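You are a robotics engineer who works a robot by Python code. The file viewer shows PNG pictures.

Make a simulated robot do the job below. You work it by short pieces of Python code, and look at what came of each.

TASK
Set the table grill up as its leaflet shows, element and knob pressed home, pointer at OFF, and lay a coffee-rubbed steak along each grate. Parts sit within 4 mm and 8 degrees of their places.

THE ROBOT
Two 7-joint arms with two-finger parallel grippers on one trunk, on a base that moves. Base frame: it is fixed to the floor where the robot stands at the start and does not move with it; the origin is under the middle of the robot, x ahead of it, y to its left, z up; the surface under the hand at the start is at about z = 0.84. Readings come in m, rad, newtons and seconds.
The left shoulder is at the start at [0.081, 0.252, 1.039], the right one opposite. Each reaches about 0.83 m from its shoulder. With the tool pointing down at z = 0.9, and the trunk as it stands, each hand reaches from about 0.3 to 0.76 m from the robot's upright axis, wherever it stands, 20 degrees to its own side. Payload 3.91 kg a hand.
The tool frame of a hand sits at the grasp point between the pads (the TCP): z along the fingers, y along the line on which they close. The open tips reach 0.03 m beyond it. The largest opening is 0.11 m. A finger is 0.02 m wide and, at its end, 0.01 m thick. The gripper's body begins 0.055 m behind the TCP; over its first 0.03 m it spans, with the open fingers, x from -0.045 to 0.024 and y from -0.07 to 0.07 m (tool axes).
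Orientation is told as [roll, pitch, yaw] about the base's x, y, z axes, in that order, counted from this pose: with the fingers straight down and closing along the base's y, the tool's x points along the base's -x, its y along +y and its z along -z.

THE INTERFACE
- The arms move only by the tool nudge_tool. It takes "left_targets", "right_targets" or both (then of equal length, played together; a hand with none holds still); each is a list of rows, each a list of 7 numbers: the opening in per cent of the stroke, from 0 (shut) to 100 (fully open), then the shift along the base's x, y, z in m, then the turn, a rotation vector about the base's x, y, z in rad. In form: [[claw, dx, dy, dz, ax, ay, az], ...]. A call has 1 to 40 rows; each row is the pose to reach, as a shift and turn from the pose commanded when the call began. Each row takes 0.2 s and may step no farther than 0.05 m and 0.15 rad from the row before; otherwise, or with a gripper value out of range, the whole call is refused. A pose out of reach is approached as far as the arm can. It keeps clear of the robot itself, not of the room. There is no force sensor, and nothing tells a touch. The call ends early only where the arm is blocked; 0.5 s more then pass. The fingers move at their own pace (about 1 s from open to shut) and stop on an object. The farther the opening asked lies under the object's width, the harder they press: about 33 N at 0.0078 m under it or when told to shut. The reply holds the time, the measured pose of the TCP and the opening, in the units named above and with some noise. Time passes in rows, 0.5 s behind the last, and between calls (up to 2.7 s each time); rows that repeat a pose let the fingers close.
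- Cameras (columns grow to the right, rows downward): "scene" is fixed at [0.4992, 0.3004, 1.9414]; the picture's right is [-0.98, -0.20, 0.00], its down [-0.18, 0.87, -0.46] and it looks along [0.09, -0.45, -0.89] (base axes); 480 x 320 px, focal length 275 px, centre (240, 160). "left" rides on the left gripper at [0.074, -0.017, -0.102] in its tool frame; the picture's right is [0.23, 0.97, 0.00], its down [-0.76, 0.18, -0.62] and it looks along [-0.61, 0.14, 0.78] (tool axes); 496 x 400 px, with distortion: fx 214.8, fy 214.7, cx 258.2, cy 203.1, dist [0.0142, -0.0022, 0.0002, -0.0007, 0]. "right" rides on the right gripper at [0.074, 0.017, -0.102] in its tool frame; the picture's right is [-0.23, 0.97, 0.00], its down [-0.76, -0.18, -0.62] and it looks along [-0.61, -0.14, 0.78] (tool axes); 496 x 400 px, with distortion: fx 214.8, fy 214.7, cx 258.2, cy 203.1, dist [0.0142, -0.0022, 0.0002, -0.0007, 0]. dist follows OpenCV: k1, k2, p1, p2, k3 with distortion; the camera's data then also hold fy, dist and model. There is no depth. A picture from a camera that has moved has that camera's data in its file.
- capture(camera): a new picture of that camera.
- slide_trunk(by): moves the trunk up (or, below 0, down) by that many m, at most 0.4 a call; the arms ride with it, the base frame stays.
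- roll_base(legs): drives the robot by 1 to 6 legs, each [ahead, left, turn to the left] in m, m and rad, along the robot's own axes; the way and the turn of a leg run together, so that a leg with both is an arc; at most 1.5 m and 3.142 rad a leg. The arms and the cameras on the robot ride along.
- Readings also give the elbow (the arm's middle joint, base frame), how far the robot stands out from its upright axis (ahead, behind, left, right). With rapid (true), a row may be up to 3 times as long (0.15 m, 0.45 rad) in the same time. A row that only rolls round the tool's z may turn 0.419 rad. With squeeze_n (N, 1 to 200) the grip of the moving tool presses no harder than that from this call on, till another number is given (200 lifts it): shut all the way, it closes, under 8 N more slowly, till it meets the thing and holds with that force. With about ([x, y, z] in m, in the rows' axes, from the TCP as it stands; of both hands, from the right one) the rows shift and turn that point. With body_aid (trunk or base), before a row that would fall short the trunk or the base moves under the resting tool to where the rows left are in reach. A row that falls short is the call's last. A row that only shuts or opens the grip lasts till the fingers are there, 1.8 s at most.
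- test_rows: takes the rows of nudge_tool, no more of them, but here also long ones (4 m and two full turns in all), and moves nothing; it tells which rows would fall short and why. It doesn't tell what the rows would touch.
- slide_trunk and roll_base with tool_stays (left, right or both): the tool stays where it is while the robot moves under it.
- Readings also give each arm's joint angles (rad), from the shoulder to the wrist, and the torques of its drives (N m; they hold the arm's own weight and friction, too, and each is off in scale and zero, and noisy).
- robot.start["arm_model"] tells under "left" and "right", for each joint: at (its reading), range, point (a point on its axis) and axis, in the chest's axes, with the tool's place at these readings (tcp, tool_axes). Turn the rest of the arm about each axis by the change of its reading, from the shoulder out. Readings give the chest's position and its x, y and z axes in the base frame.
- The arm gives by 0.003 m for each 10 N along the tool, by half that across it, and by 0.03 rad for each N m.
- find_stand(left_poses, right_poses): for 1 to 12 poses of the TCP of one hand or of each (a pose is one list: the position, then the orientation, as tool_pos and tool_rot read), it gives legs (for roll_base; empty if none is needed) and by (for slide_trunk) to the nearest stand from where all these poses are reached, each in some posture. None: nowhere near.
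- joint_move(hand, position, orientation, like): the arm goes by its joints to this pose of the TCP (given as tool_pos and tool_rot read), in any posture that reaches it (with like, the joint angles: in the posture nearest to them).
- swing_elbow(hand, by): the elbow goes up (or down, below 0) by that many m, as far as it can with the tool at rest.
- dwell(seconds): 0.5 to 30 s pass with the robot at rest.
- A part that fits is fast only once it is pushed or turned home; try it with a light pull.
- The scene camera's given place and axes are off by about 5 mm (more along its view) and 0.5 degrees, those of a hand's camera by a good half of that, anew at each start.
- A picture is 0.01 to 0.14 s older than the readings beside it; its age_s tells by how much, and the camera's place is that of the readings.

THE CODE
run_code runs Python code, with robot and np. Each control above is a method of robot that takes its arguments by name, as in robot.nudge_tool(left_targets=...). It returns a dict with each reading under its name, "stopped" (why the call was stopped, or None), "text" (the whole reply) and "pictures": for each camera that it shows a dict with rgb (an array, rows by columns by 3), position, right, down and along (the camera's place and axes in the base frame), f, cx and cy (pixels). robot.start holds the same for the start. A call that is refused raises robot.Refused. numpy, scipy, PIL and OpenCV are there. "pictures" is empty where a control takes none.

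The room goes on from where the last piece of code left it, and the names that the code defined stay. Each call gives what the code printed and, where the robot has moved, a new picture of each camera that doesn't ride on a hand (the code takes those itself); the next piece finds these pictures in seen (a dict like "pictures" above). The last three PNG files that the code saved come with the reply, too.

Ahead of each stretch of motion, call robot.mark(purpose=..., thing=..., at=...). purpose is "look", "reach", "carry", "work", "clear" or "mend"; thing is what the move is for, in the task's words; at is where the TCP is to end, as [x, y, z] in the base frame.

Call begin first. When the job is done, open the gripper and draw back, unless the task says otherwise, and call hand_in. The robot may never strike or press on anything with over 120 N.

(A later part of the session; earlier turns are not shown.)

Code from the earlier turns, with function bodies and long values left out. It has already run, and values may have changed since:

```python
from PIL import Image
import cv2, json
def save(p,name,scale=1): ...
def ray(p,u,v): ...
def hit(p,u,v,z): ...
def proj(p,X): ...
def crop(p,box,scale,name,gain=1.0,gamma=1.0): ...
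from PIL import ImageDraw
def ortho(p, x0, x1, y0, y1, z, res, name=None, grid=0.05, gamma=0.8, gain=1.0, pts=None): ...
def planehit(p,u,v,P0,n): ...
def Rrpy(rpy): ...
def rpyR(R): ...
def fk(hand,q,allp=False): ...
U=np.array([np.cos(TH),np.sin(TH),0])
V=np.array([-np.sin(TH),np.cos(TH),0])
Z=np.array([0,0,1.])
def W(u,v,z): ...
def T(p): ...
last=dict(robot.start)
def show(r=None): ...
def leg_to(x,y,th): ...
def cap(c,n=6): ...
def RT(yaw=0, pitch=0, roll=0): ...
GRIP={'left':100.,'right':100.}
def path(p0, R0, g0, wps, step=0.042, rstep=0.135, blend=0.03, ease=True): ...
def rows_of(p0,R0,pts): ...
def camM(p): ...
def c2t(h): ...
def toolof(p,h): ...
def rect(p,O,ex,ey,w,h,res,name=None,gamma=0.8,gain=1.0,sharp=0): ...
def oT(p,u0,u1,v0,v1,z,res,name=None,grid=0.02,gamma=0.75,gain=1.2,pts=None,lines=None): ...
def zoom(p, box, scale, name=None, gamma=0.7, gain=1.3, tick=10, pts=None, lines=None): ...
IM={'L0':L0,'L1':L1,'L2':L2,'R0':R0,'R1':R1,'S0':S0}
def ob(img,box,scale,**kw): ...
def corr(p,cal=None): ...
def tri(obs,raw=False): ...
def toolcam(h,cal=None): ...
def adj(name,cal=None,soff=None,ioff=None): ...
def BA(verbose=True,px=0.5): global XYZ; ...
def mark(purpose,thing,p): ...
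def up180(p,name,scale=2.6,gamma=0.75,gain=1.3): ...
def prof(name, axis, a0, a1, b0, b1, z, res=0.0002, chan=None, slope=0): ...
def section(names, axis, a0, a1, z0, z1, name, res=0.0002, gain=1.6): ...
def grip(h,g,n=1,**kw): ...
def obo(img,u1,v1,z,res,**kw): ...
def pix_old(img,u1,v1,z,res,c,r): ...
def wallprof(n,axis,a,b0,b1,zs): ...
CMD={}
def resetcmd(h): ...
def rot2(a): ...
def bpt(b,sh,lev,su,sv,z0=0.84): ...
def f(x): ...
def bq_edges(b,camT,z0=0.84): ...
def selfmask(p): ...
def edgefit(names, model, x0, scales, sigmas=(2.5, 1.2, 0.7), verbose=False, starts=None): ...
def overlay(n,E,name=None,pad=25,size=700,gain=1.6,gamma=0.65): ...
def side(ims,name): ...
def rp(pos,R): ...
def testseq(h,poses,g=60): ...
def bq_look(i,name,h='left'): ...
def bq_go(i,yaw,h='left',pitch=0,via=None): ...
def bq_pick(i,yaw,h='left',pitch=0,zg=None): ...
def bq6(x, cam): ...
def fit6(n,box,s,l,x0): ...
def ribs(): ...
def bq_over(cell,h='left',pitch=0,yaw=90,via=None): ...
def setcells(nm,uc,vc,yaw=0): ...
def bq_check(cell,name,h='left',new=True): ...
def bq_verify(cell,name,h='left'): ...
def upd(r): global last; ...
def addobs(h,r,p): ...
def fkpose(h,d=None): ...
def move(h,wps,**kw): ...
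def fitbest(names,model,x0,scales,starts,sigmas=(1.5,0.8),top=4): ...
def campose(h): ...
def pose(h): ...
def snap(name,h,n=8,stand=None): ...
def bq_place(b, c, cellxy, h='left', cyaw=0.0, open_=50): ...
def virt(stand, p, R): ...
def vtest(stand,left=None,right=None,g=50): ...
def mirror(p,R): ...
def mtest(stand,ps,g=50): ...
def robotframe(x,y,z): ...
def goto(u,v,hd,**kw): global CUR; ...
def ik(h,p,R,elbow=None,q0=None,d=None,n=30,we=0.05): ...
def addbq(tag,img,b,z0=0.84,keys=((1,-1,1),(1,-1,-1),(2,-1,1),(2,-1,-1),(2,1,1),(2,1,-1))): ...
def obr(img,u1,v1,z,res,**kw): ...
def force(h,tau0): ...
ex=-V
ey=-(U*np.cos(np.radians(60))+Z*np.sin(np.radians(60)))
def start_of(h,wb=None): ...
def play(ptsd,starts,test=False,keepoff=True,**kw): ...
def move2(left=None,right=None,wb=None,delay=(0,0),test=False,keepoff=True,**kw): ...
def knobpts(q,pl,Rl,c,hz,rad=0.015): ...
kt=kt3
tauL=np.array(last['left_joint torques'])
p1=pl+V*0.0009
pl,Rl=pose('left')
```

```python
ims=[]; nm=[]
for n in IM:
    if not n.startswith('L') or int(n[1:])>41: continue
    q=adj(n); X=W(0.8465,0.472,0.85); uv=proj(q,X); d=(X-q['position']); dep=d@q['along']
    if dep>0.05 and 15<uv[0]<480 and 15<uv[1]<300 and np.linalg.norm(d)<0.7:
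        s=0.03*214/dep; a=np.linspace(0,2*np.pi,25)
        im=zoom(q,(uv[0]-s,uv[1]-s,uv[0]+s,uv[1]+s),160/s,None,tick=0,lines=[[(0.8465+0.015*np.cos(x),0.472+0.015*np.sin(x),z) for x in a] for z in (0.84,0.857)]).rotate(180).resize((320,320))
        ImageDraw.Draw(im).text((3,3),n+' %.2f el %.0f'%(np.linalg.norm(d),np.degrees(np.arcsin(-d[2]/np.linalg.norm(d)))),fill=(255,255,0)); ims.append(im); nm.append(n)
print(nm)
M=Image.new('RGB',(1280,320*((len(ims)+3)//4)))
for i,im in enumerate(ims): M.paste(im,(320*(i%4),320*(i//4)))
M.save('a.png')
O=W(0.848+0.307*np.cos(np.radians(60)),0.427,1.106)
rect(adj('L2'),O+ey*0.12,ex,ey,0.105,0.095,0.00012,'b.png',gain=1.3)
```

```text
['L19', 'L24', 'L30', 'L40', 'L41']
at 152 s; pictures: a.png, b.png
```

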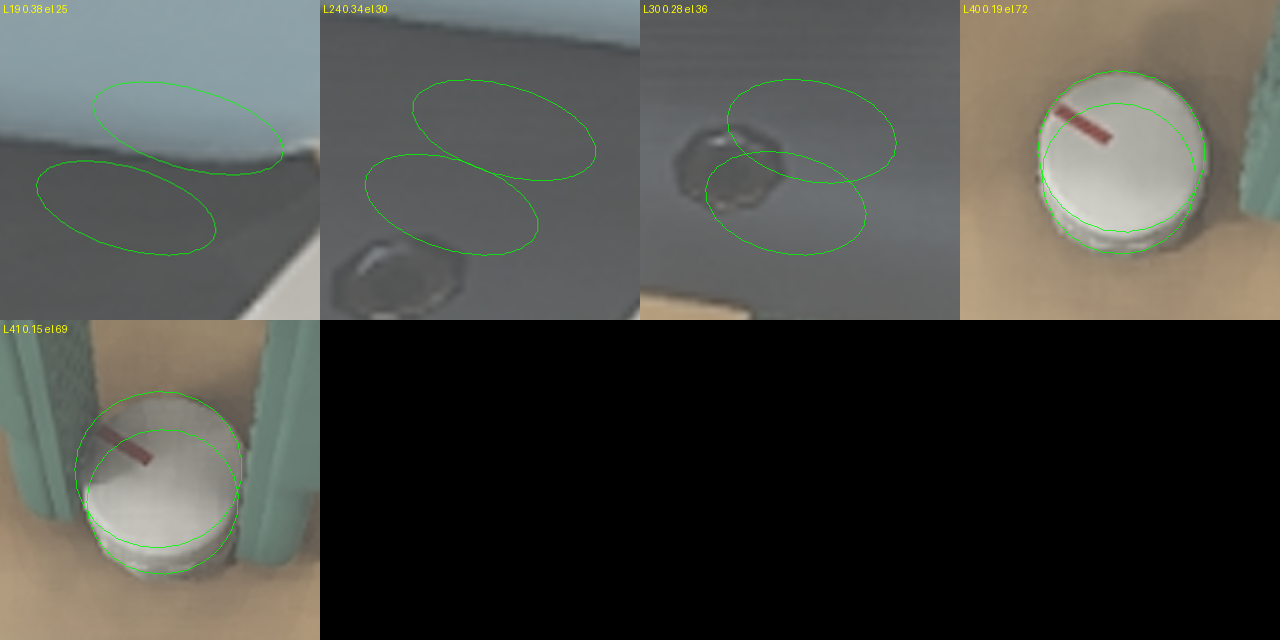

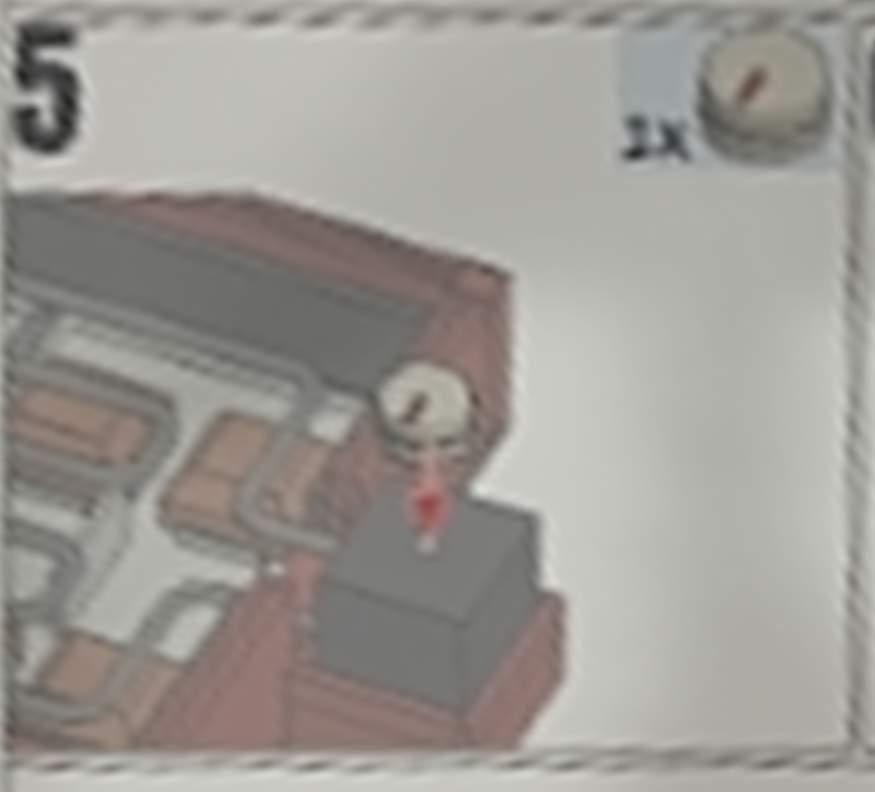

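```python
pl,Rl=pose('left'); z0=pl[2]
mark('work','knob (light pull to try that it is home)',pl+Z*0.001)
r=upd(robot.nudge_tool(left_targets=[[0,0,0,0.009,0,0,0],[0,0,0,0.0155,0,0,0],[0,0,0,0.018,0,0,0]]))
CMD['left']=(CMD['left'][0]+Z*0.018,CMD['left'][1])
pl,Rl=pose('left'); print(np.round(T(pl),4),np.round(T(CMD['left'][0]),4),force('left',tauL),r['left_gripper_width'],r['stopped'],'rose',pl[2]-z0)
snap('L50','left')
side([zoom(IM[n],(215,100,315,205),7,None,gain=1.8,tick=5).rotate(180) for n in ('L49','L50')],'a.png')
```

```text
[ 0.5507 -0.2865  0.9537] [ 0.5501 -0.2855  0.9531] (array([ 0.2, -0.1,  1.6]), array([ 0.22,  0.2 , -0.1 ])) 0.0293 None rose 0.0024556625587662806
at 153 s; pictures: scene, a.png
```

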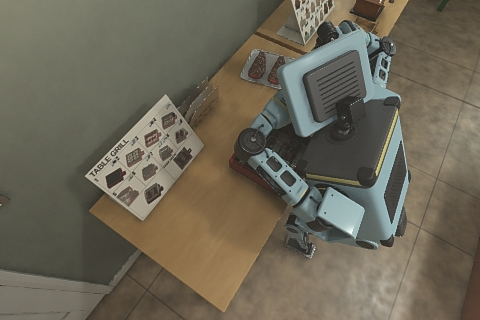

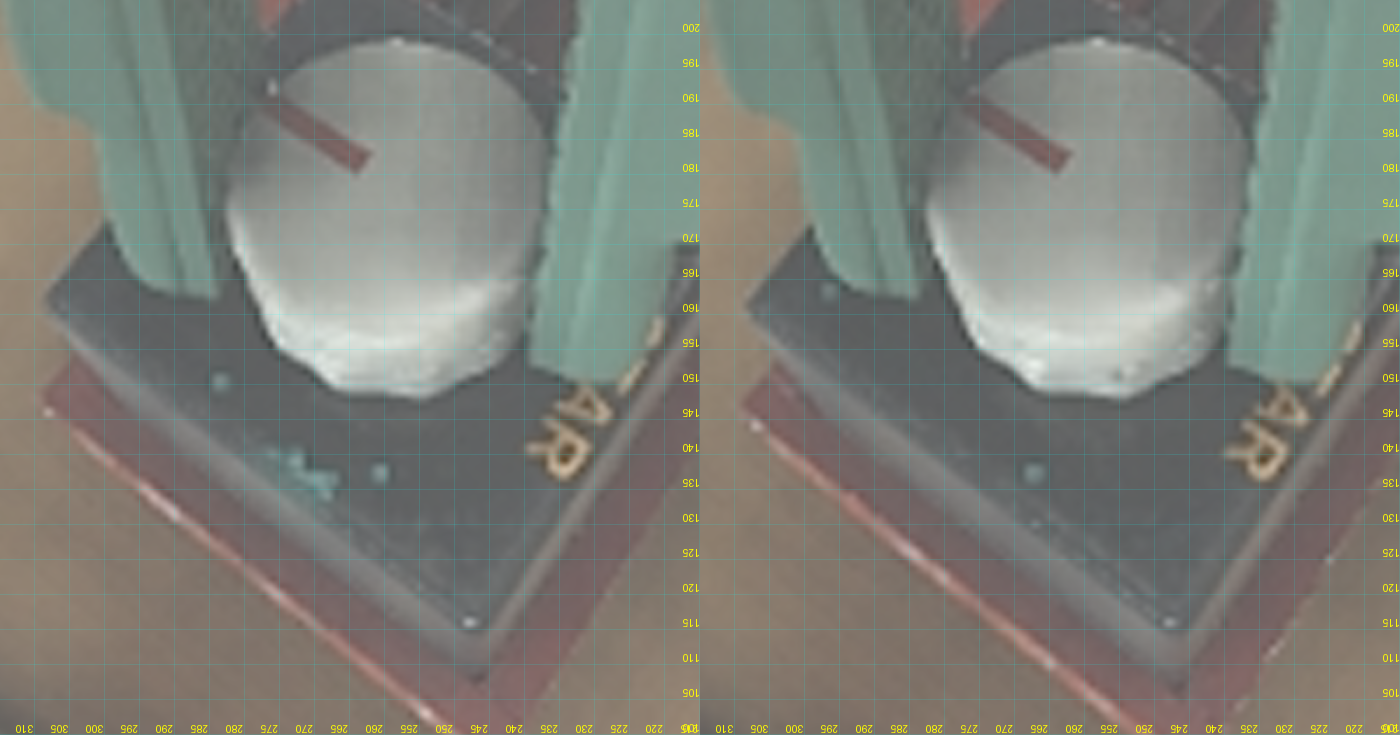

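```python
pl,Rl=pose('left')
tipc=np.array([-0.005,0,0.0295])
Rp=None
for pit in (0,-3,-5,-7,-10):
    R_=RT(112.8,pit); tc=np.array([0.0005*pit,0,0.0298])
    t=testseq('left',[(W(0.552,-0.2905,0.9445)-R_@tc,R_),(W(0.552,-0.2905,0.905)-R_@tc,R_)]); print(pit,t[:110])
    if Rp is None and 'every row' in t: Rp,tipc=R_,tc
print(tipc)
```

```text
0 left hand would fall short: row 1, 2 (row 1: the arm would meet the robot's body; short by 0.015 m and 0.122 r
-3 left hand would fall short: row 1 (row 1: the arm would meet the robot's body; short by 0.011 m and 0.052 rad;
-5 every row is in reach
-7 every row is in reach
-10 every row is in reach
[-0.0025  0.      0.0298]
at 153 s; pictures: scene
```

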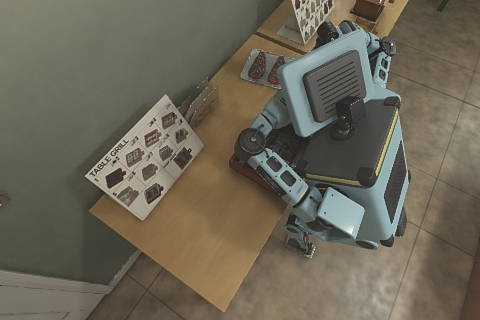

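```python
Rp=RT(112.8,-7); tipc=np.array([-0.004,0,0.0298])
ph=W(0.552,-0.2905,0.9445)-Rp@tipc
mark('mend','knob (press home from above)',ph)
pl,Rl=pose('left')
r=upd(robot.nudge_tool(left_targets=[[0,0,0,-0.002,0,0,0],[38,0,0,-0.002,0,0,0]])); GRIP['left']=38
CMD['left']=(CMD['left'][0]-Z*0.002,CMD['left'][1]); print(r['left_gripper_width'])
move2(left=[(pl+Z*0.012,None,38,0.02),(ph,Rp,38,0.02)],keepoff=False)
snap('L51','left')
grip('left',0)
snap('L52','left')
side([zoom(IM[n],(205,90,325,205),6,None,gain=1.8,tick=5).rotate(180) for n in ('L51','L52')],'a.png')
tauL=np.array(last['left_joint torques'])
```

```text
0.0422
left 3 rows t 155.1 T [ 0.5507 -0.2912  0.9741] err mm [-1.4 -0.4 -0.4] off [-1.1 -0.1  0. ] roterr [ 0.05 -0.02  0.2 ] w 0.0422 elbowT [0.586 0.031 1.13 ] 
   q [2.344, -0.197, -1.415, 1.674, -1.429, 1.566, 0.639] tau [14.3, 3.25, 8.35, -1.4, -0.01, -0.05, 0.0]
left grip 0 w 0.0 t 155.8 None
at 156 s; pictures: scene, a.png
```

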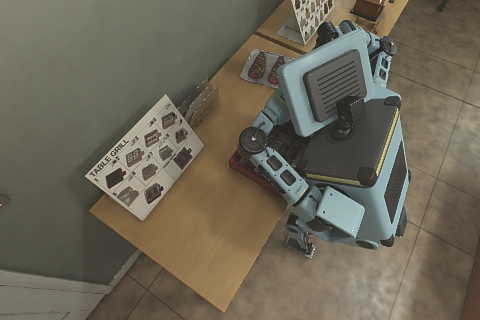

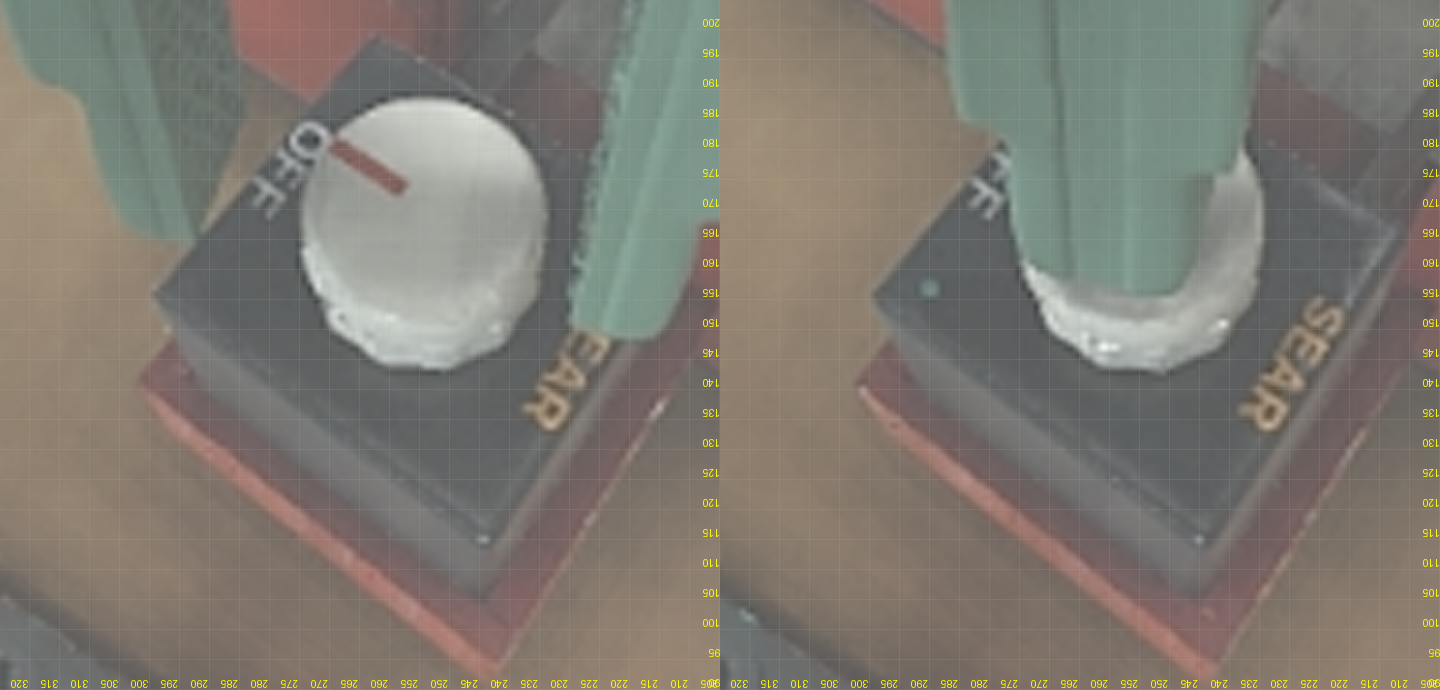

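```python
def nud(h,shifts,g=None,**kw):
    g=GRIP[h] if g is None else g
    rows=[[g]+[float(x) for x in (s[0]*U+s[1]*V+s[2]*Z)]+[0,0,0] for s in shifts]
    r=upd(robot.nudge_tool(**{h+'_targets':rows},**kw)); GRIP[h]=g
    CMD[h]=(CMD[h][0]+np.array(rows[-1][1:4]),CMD[h][1]); p,R=pose(h)
    print(h,'t',r['t'],'T',np.round(T(p),4),'cmd',np.round(T(CMD[h][0]),4),'w',r[h+'_gripper_width'],'stopped',r['stopped']); return r
pl,Rl=pose('left'); mark('work','knob (press home)',pl-Z*0.010)
nud('left',[(0.0012,0.0003,-0.004),(0.0012,0.0003,-0.009),(0.0012,0.0003,-0.016),(0.0012,0.0003,-0.024),(0.0012,0.0003,-0.031)])
print(force('left',tauL)); pl,Rl=pose('left'); print('tip',T(pl+Rl@tipc))
snap('L53','left')
side([oT(adj(n),0.515,0.59,-0.33,-0.255,0.9175,0.00016,None,grid=0.01,gain=1.7) for n in ('L51','L52','L53')],'a.png')
```

```text
left t 157.1 T [ 0.5528 -0.291   0.9682] cmd [ 0.553  -0.2909  0.9431] w 0.0 stopped None
(array([ -2.8,  -5.4, -55.2]), array([-0.04, -0.09,  0.1 ]))
tip [ 0.5529003  -0.29091659  0.93814143]
at 157 s; pictures: scene, a.png
```

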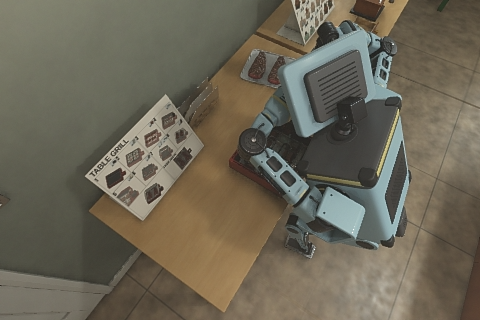

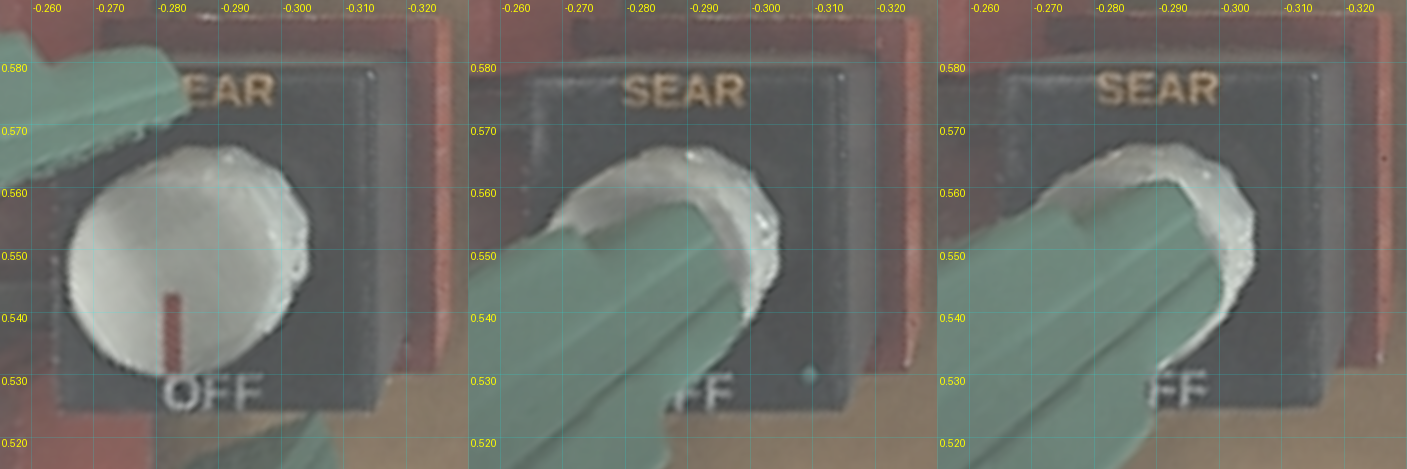

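```python
mark('clear','knob',pose('left')[0]+Z*0.006)
r=upd(robot.nudge_tool(left_targets=[[0,0,0,0.014,0,0,0],[0,0,0,0.028,0,0,0],[15,0,0,0.031,0,0,0],[38,0,0,0.031,0,0,0]])); GRIP['left']=38
CMD['left']=(CMD['left'][0]+Z*0.031,CMD['left'][1]); print(r['left_gripper_width'],T(pose('left')[0]))
snap('L54','left')
side([oT(adj(n),0.515,0.59,-0.33,-0.255,0.9175,0.00011,None,grid=0.01,gain=1.7) for n in ('L51','L54')],'a.png')
```

```text
0.0423 [ 0.55310999 -0.29103491  0.97442569]
at 158 s; pictures: scene, a.png
```

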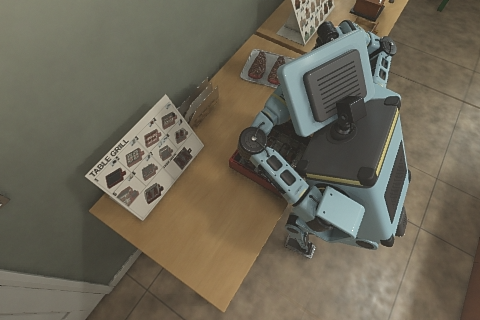

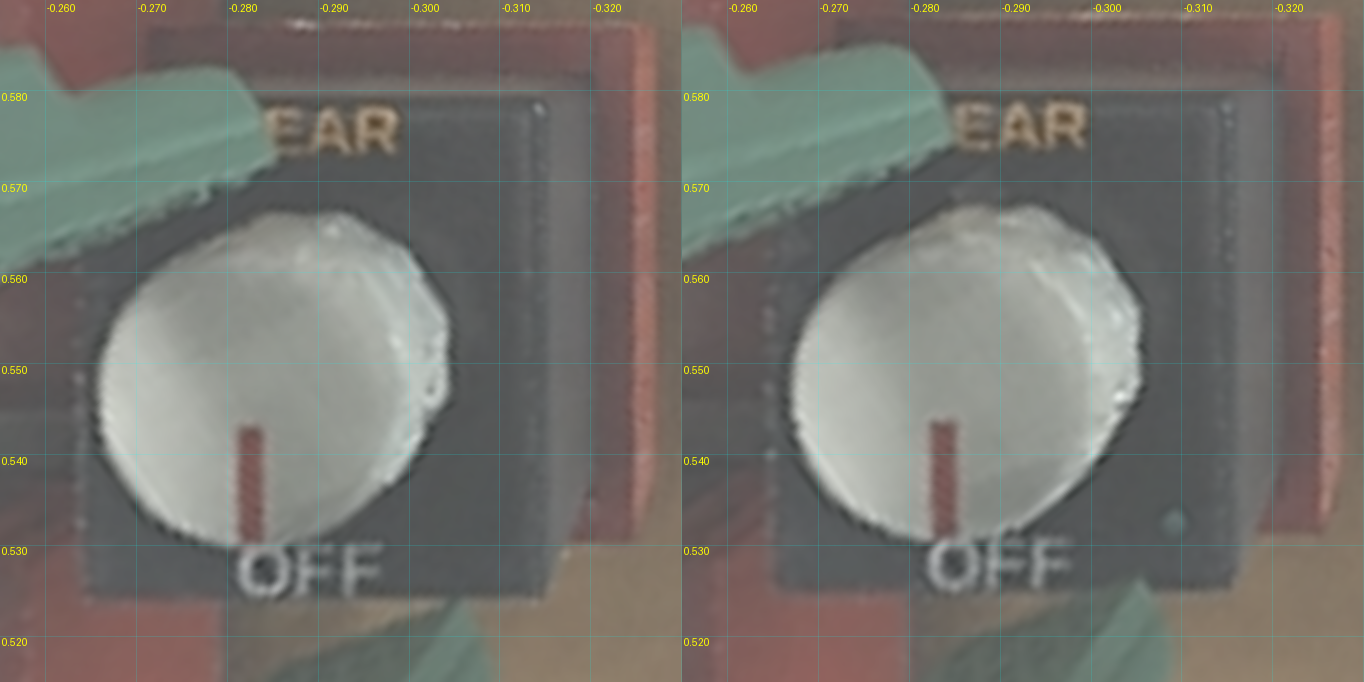

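```python
pl,Rl=pose('left')
pg=W(0.5522,-0.2906,0.9235)-Rl@np.array([0,0,0.03]); print(T(pg))
mark('work','knob (light pull to try that it is home)',pg)
move2(left=[(pg,None,38,0.012)],wb=1.0,keepoff=False)
grip('left',0)
tauL=np.array(last['left_joint torques']); snap('L55','left'); z0=pose('left')[0][2]
nud('left',[(0,0,0.002),(0,0,0.0035)]); print(force('left',tauL),'rose',pose('left')[0][2]-z0)
snap('L56','left')
side([zoom(IM[n],(215,100,315,205),7,None,gain=1.8,tick=5).rotate(180) for n in ('L55','L56')],'a.png')
```

```text
[ 0.55069241 -0.28735413  0.95328576]
left 3 rows t 159.3 T [ 0.55   -0.2875  0.9536] err mm [-0.7 -0.1  0.3] off [-0.5 -0.3  0.6] roterr [ 0.01 -0.01 -0.07] w 0.0423 elbowT [0.59  0.036 1.117] 
   q [2.313, -0.185, -1.45, 1.707, -1.463, 1.539, 0.654] tau [13.74, 2.82, 8.54, -1.43, 0.0, -0.11, 0.08]
left grip 0 w 0.0292 t 159.8 None
left t 160.7 T [ 0.5506 -0.287   0.9578] cmd [ 0.5505 -0.2872  0.9565] w 0.0292 stopped None
(array([ 0., -0.,  1.]), array([ 0.19, -0.24,  0.14])) rose 0.005022033749277899
at 161 s; pictures: scene, a.png
```

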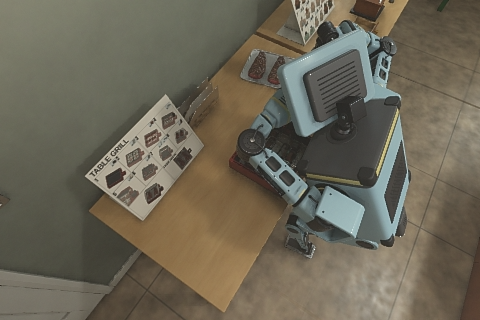

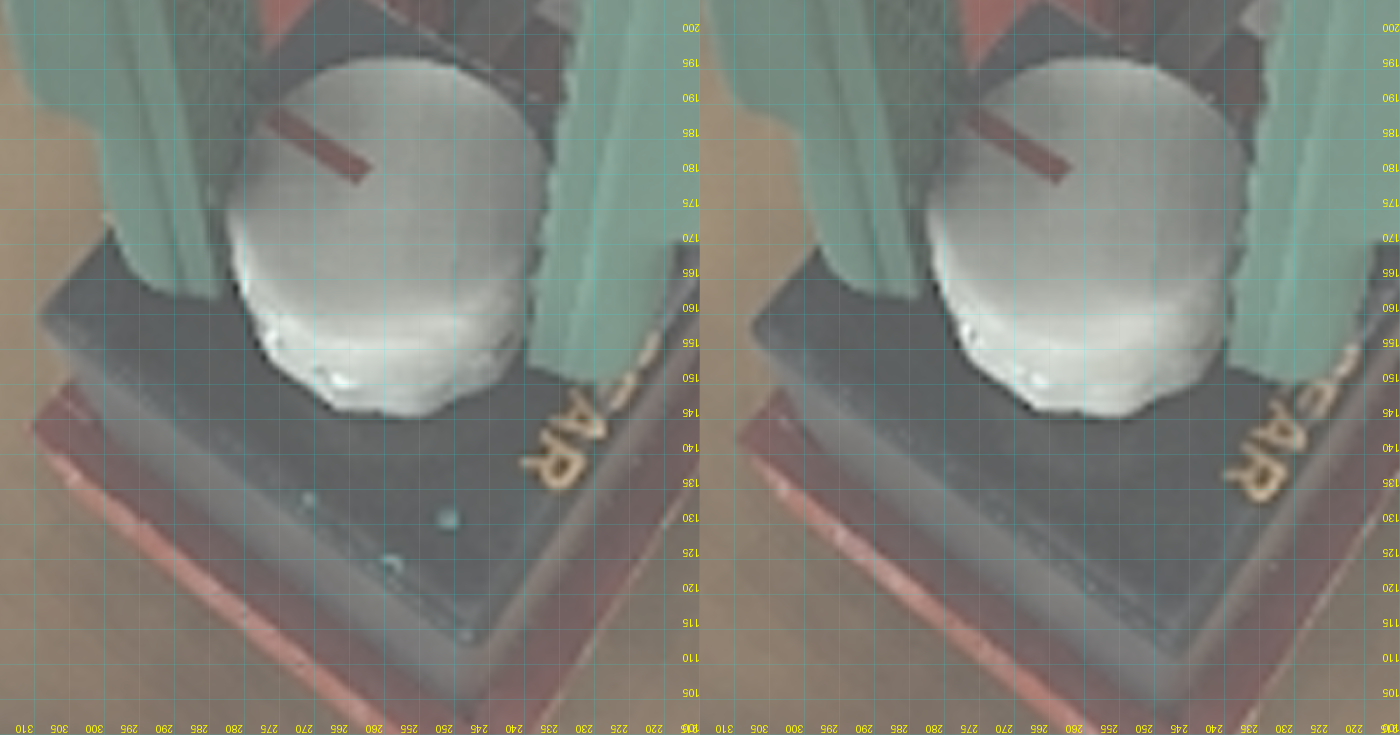

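```python
from scipy.optimize import least_squares
from scipy.ndimage import map_coordinates, gaussian_filter
def sil(q,c,angs,r0,r1):
    g=np.asarray(q['rgb'],float); g=g.min(2)  # knob is pale
    out=[]
    for a in angs:
        rs=np.arange(r0,r1,0.1); xs=c[0]+rs*np.cos(a); ys=c[1]+rs*np.sin(a)
        v=map_coordinates(g,[ys,xs],order=3); d=np.gradient(gaussian_filter(v,3))
        # outermost strong fall
        i=np.argmin(d); out.append((xs[i],ys[i],d[i]))
    return np.array(out)
res={}
ims=[]
for n,c in (('L51',(254,165)),('L54',(257,165))):
    q=adj(n); c=proj(q,W(0.552,-0.2905,0.929)); S=sil(q,c,np.radians(np.arange(0,360,4)),16,27); res[n]=S
    im=zoom(q,(c[0]-30,c[1]-30,c[0]+30,c[1]+30),11,None,gain=1.7,tick=5); d=ImageDraw.Draw(im)
    for i,(x,y,e) in enumerate(S):
        X,Y=(x-c[0]+30)*11,(y-c[1]+30)*11; d.ellipse([X-1.5,Y-1.5,X+1.5,Y+1.5],fill=(255,0,0))
        if i%5==0: d.text((X+3,Y),str(i),fill=(0,255,0))
    ims.append(im); print(n,T(q['position']))
side(ims,'a.png')
```

```text
L51 [ 0.59009623 -0.34134872  1.08536587]
L54 [ 0.59241051 -0.34140806  1.08557791]
at 161 s; pictures: a.png
```

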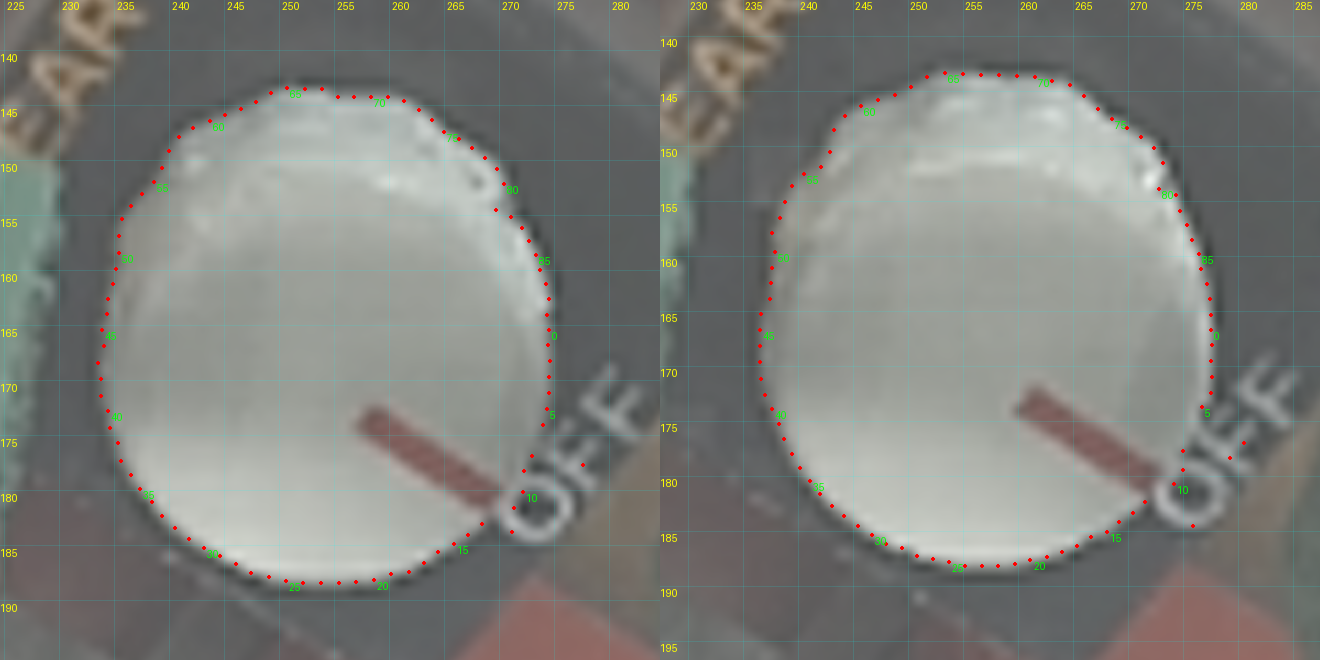

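```python
for n in ('L51','L54'):
    q=adj(n); S=res[n]
    top=S[list(range(14,46))+[88,89,0,1,2,3]]; bot=S[51:80]
    def rs(x,Rfix=None):
        cu,cv,r,Rb,zb,am,ph=x
        if Rfix: Rb=Rfix
        a=np.array([T(hit(q,s[0],s[1],0.9373))[:2] for s in top])-[cu,cv]
        b=np.array([T(hit(q,s[0],s[1],zb))[:2] for s in bot])-[cu,cv]
        th=np.arctan2(b[:,1],b[:,0])
        return np.r_[np.linalg.norm(a,axis=1)-r,np.linalg.norm(b,axis=1)-Rb-am*np.cos(12*th)-ph*np.sin(12*th)]*1000
    for Rf in (None,0.0143,0.0147,0.015,0.0153):
        f=least_squares(rs,[0.552,-0.2905,0.0147,0.015,0.918,0,0],args=(Rf,),x_scale=0.001)
        print(n,Rf,np.round(f.x,5),'rms',np.round(np.sqrt(np.mean(f.fun**2)),3))
```

```text
L51 None [ 5.5197e-01 -2.9001e-01  1.5240e-02  1.5340e-02  9.2216e-01 -3.1000e-04
  2.0000e-05] rms 0.14
L51 0.0143 [ 5.521300e-01 -2.900600e-01  1.529000e-02 -4.105766e+01  9.186500e-01
 -3.800000e-04 -6.000000e-05] rms 0.284
L51 0.0147 [ 5.520600e-01 -2.900300e-01  1.526000e-02 -3.439722e+01  9.199200e-01
 -3.700000e-04 -2.000000e-05] rms 0.199
L51 0.015 [ 5.520100e-01 -2.900200e-01  1.525000e-02  1.222578e+01  9.209400e-01
 -3.500000e-04  0.000000e+00] rms 0.157
L51 0.0153 [ 5.51970e-01 -2.90010e-01  1.52400e-02  7.78549e+00  9.22030e-01
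 -3.20000e-04  2.00000e-05] rms 0.14
L54 None [ 5.5277e-01 -2.9109e-01  1.5230e-02  1.5270e-02  9.2203e-01 -3.1000e-04
  0.0000e+00] rms 0.172
L54 0.0143 [ 5.529600e-01 -2.912000e-01  1.532000e-02  3.664737e+01  9.190000e-01
 -2.900000e-04 -8.000000e-05] rms 0.329
L54 0.0147 [ 5.52870e-01 -2.91150e-01  1.52700e-02 -5.53536e+00  9.20220e-01
 -3.40000e-04 -6.00000e-05] rms 0.233
L54 0.015 [ 5.528200e-01 -2.911100e-01  1.525000e-02 -3.217709e+01  9.211500e-01
 -3.400000e-04 -3.000000e-05] rms 0.185
L54 0.0153 [ 5.52760e-01 -2.91090e-01  1.52300e-02 -1.09508e+00  9.22160e-01
 -3.00000e-04  0.00000e+00] rms 0.172
at 161 s; pictures: none, as the robot has not moved
```

```python
def stretch(p,box,scale,lo=None,hi=None):
    x0,y0,x1,y1=box
    xs=np.arange(x0,x1,1/scale); ys=np.arange(y0,y1,1/scale); X,Y=np.meshgrid(xs,ys)
    a=cv2.remap(np.asarray(p['rgb'],np.float32),X.astype(np.float32),Y.astype(np.float32),cv2.INTER_CUBIC)
    m=np.median(a); lo=m-12 if lo is None else lo; hi=m+25 if hi is None else hi
    return Image.fromarray((255*np.clip((a-lo)/(hi-lo),0,1)).astype(np.uint8))
ims=[]
for n,c in (('R7',(255,192)),('R8',(255,192)),('R9',(255,192)),('R10',(255,192)),('R11',(255,192)),('R12',(255,192)),('R15',(255,192)),('L45',(265.6,135))):
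    im=stretch(IM[n],(c[0]-16,c[1]-20,c[0]+16,c[1]+12),11).rotate(180); ImageDraw.Draw(im).text((3,3),n,fill=(255,255,0)); ims.append(im)
M=Image.new('RGB',(352*4,704))
for i,im in enumerate(ims): M.paste(im,(352*(i%4),352*(i//4)))
M.save('a.png')
side([zoom(IM[n],(120,60,400,260),2.5,None,gain=1.8,tick=20).rotate(180) for n in ('R3','R4')],'b.png')
rect(adj('L2'),O+ey*0.23+ex*0.09,ex,ey,0.08,0.06,0.0001,'c.png',gain=1.5)
```

```text
at 161 s; pictures: a.png, b.png, c.png
```

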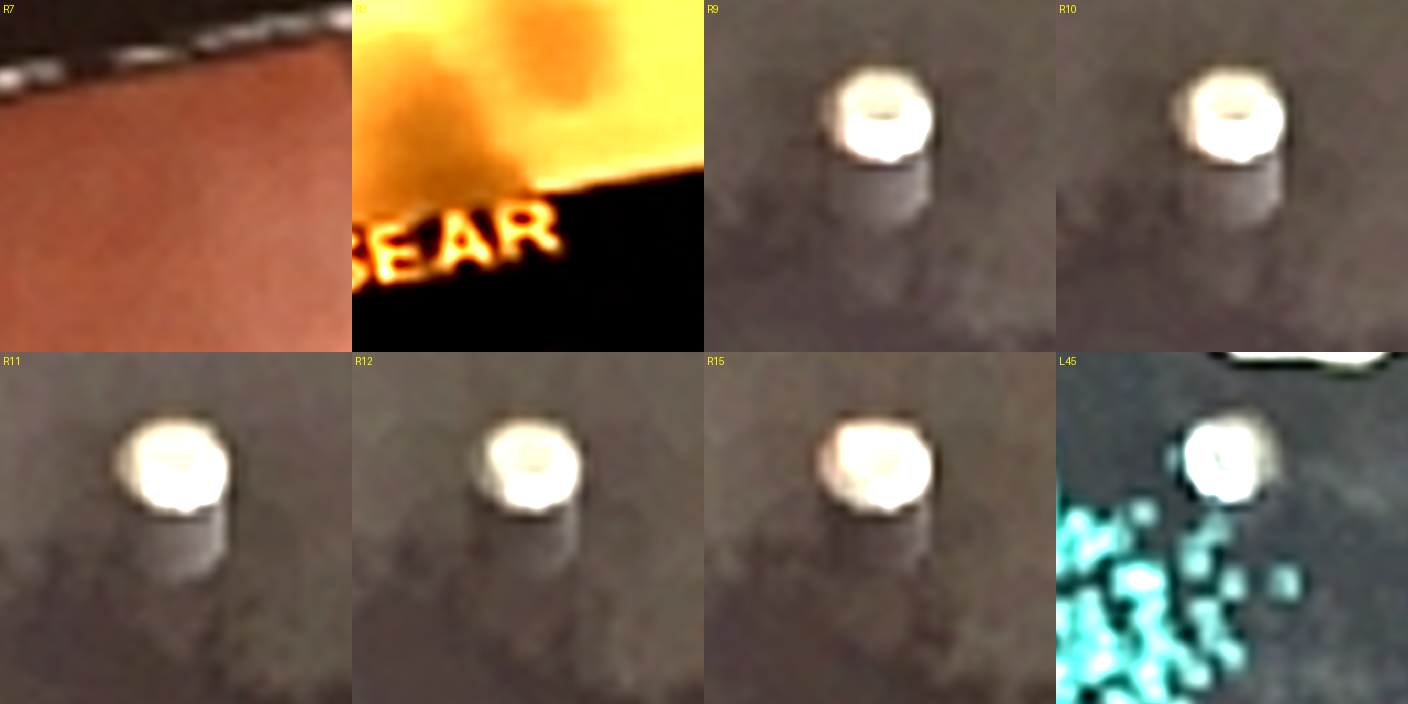

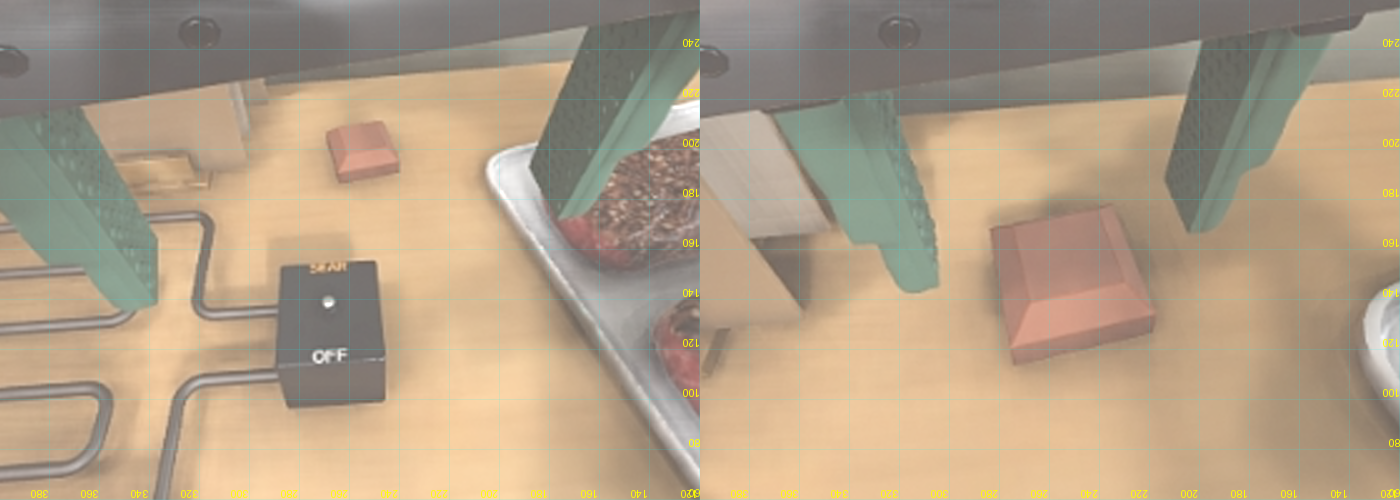

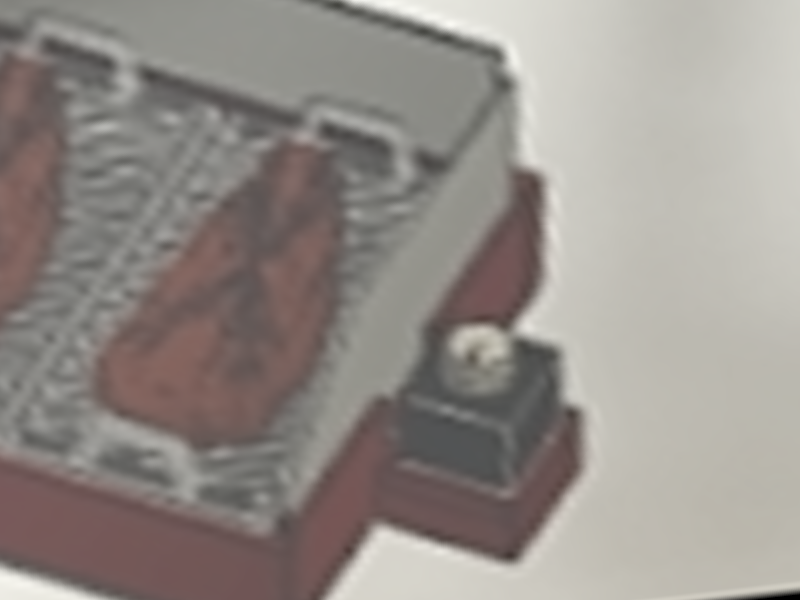

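```python
side([oT(adj(n),0.515,0.59,-0.33,-0.255,0.9175,0.00011,None,grid=0.005,gain=1.7) for n in ('L55','L56')],'a.png')
def knobfit(n,ztop,zb):
    q=adj(n); c=proj(q,W(0.552,-0.2905,(ztop+zb)/2)); S=sil(q,c,np.radians(np.arange(0,360,4)),18,30)
    top=S[list(range(17,31))]; bot=S[57:78]
    def rs(x):
        a=np.array([T(hit(q,s[0],s[1],ztop))[:2] for s in top])-x[:2]
        b=np.array([T(hit(q,s[0],s[1],zb))[:2] for s in bot])-x[:2]; th=np.arctan2(b[:,1],b[:,0])
        return np.r_[np.linalg.norm(a,axis=1)-0.0152,np.linalg.norm(b,axis=1)-0.0153+0.0003*np.cos(12*th)]*1000
    f=least_squares(rs,[0.552,-0.2905],x_scale=0.001,loss='soft_l1',f_scale=0.3); return np.round(f.x,5),np.round(np.median(np.abs(f.fun)),2)
for n,dz in (('L46',0),('L47',0),('L49',0),('L51',0),('L54',0),('L55',0),('L56',0.004)): print(n,knobfit(n,0.9373+dz,0.922+dz))
```

```text
L46 (array([ 0.55259, -0.2916 ]), np.float64(0.11))
L47 (array([ 0.55253, -0.2913 ]), np.float64(0.06))
L49 (array([ 0.55224, -0.29095]), np.float64(0.07))
L51 (array([ 0.552  , -0.28992]), np.float64(0.08))
L54 (array([ 0.55279, -0.291  ]), np.float64(0.09))
L55 (array([ 0.55211, -0.29139]), np.float64(0.07))
L56 (array([ 0.55219, -0.29109]), np.float64(0.11))
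at 161 s; pictures: a.png
```

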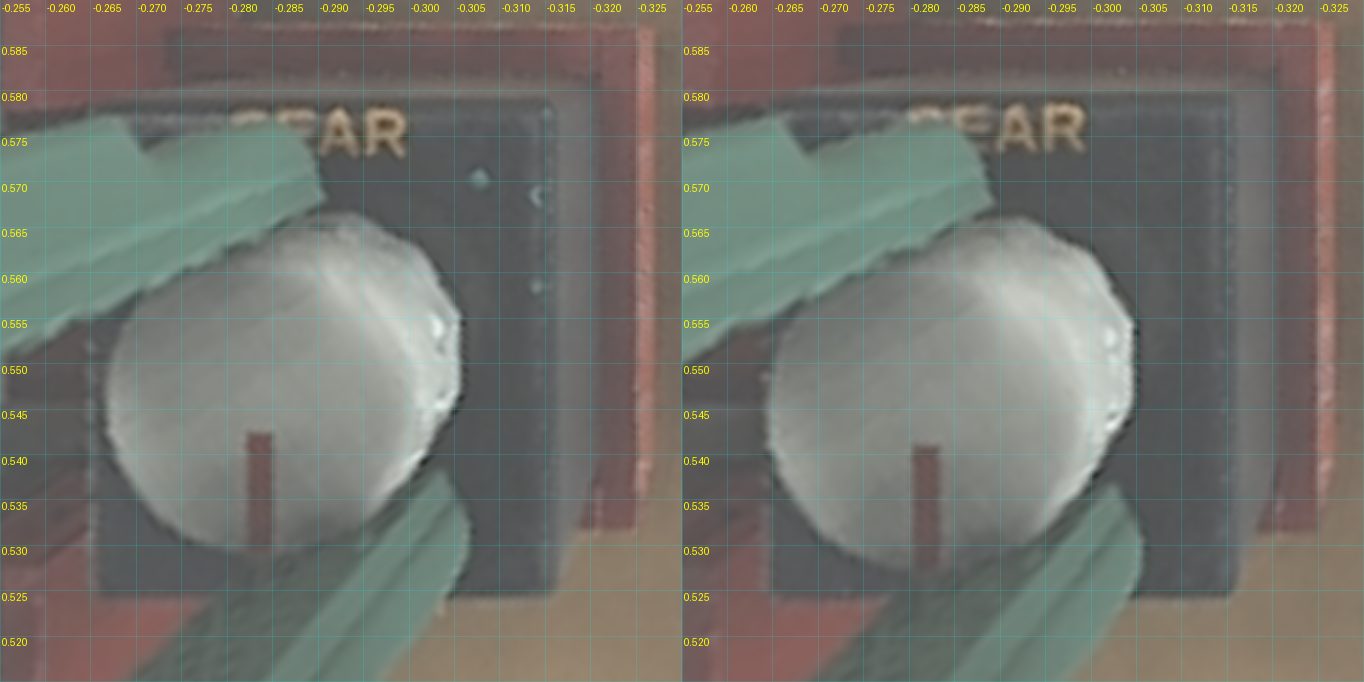

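```python
pl,Rl=pose('left'); mark('mend','knob (work it down the spindle and press home)',pl-Z*0.007)
pc,Rc=CMD['left']; rows=[]
cu,cv=0.0,0.0007
seq=[(cu,cv,-0.003,0),(cu,cv,-0.0065,0)]
for k in range(8):
    a=np.radians(45*k); seq.append((cu+0.0015*np.cos(a),cv+0.0015*np.sin(a),-0.0065,4*np.sin(a)))
seq+=[(cu,cv,-0.0065,0),(cu,cv,-0.011,0),(cu,cv,-0.0145,0)]
kc=pl+Rl@np.array([0,0,0.03])
rows=[[0]+[float(x) for x in (a*U+b*V+c*Z)]+[0,0,float(np.radians(y))] for a,b,c,y in seq]
r=upd(robot.nudge_tool(left_targets=rows,about=[float(x) for x in (kc-pl)]))
CMD['left']=(pc+np.array(rows[-1][1:4]),Rc); pl,Rl=pose('left')
print(r['stopped'],T(pl),T(CMD['left'][0]),force('left',tauL),r['left_gripper_width'])
snap('L57','left'); print(knobfit('L57',0.9373,0.922))
side([oT(adj(n),0.515,0.59,-0.33,-0.255,0.9175,0.00011,None,grid=0.005,gain=1.7) for n in ('L55','L57')],'a.png')
side([zoom(IM[n],(215,100,315,205),7,None,gain=1.8,tick=5).rotate(180) for n in ('L55','L57')],'b.png')
```

```text
None [ 0.55088278 -0.28672739  0.95453652] [ 0.55053358 -0.28647005  0.94198297] (array([ -2. ,   2.1, -25.4]), array([-0.36, -0.2 ,  0.06])) 0.0292
(array([ 0.55239, -0.29083]), np.float64(0.2))
at 164 s; pictures: scene, a.png, b.png
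```

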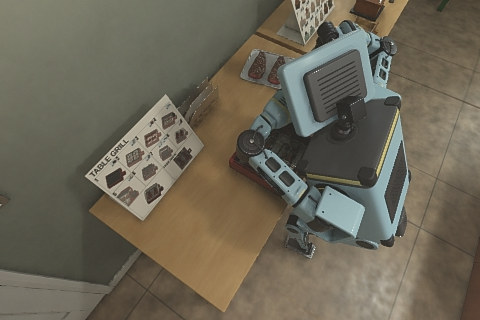

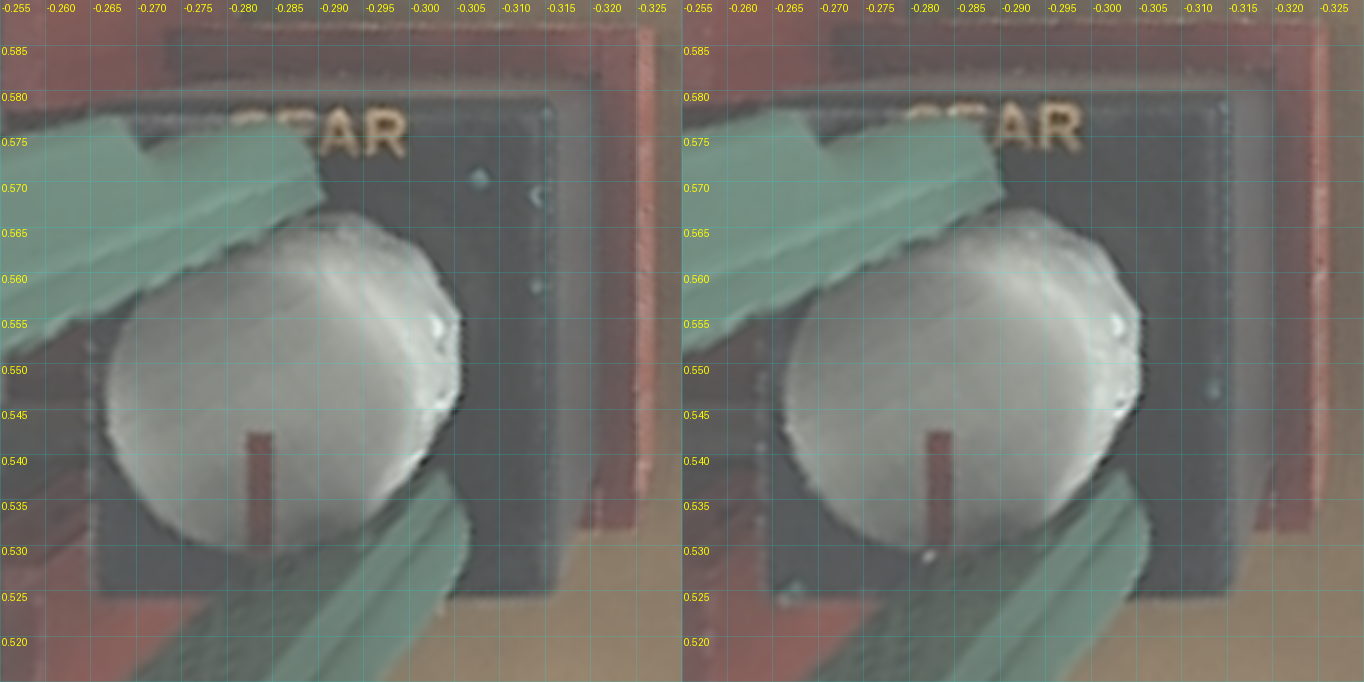

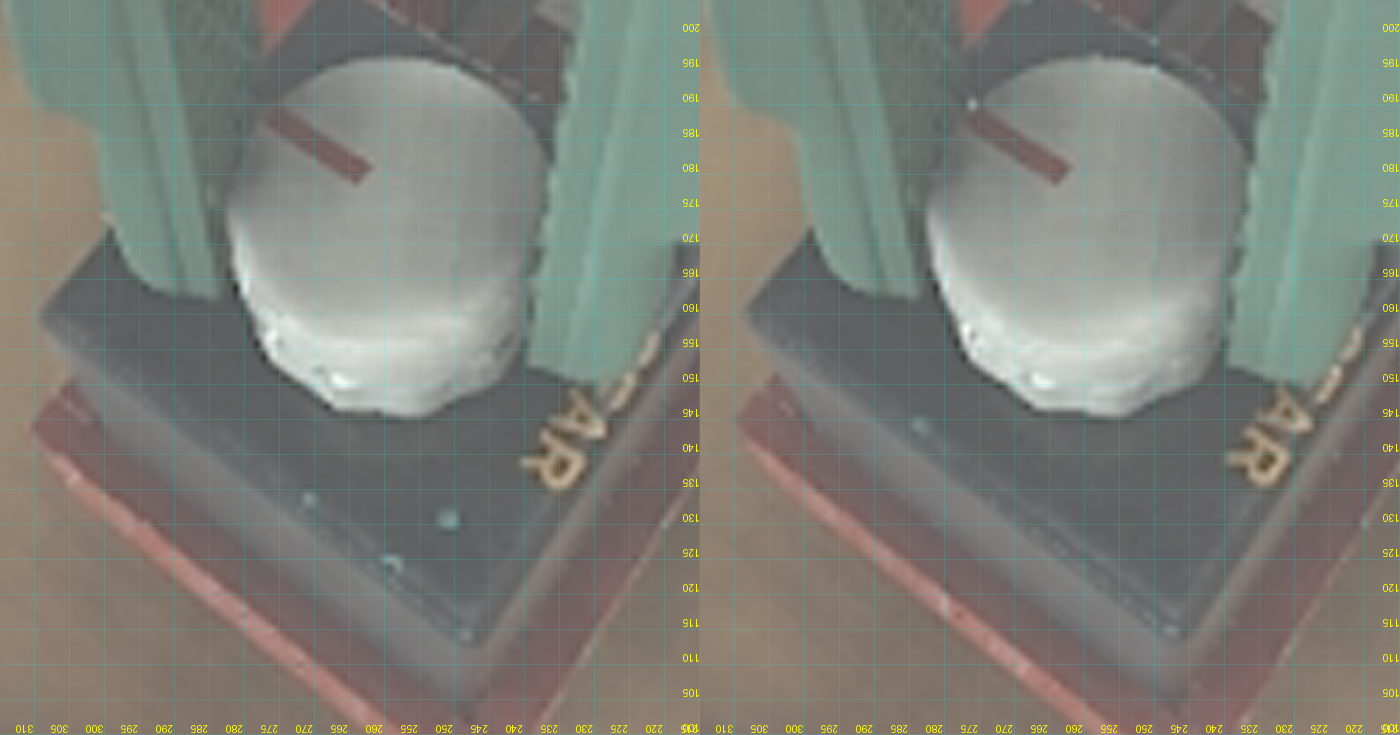

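```python
pl,Rl=pose('left'); mark('work','knob (lightest pull to try that it is home)',pl+Z*0.004)
nud('left',[(0,0,0.006),(0,0,0.0105)]); print(force('left',tauL)); snap('L58','left')
nud('left',[(0,0,0),(0,0,0),(0,0,0.003),(0,0,0.006)],squeeze_n=1.5); print(force('left',tauL)); snap('L59','left')
side([oT(adj(n),0.515,0.59,-0.33,-0.255,0.9175,0.00011,None,grid=0.005,gain=1.7) for n in ('L58','L59')],'a.png')
side([zoom(IM[n],(215,100,315,205),7,None,gain=1.8,tick=5).rotate(180) for n in ('L58','L59')],'b.png')
```

```text
left t 164.5 T [ 0.5514 -0.2863  0.954 ] cmd [ 0.5505 -0.2865  0.9525] w 0.0292 stopped None
(array([ 0.1,  0.1, -2. ]), array([ 0.13, -0.11,  0.13]))
left t 165.6 T [ 0.5508 -0.2871  0.959 ] cmd [ 0.5505 -0.2865  0.9585] w 0.03 stopped None
(array([-0.3,  0.3,  0.7]), array([ 0.11, -0.25,  0.03]))
at 166 s; pictures: scene, a.png, b.png
```

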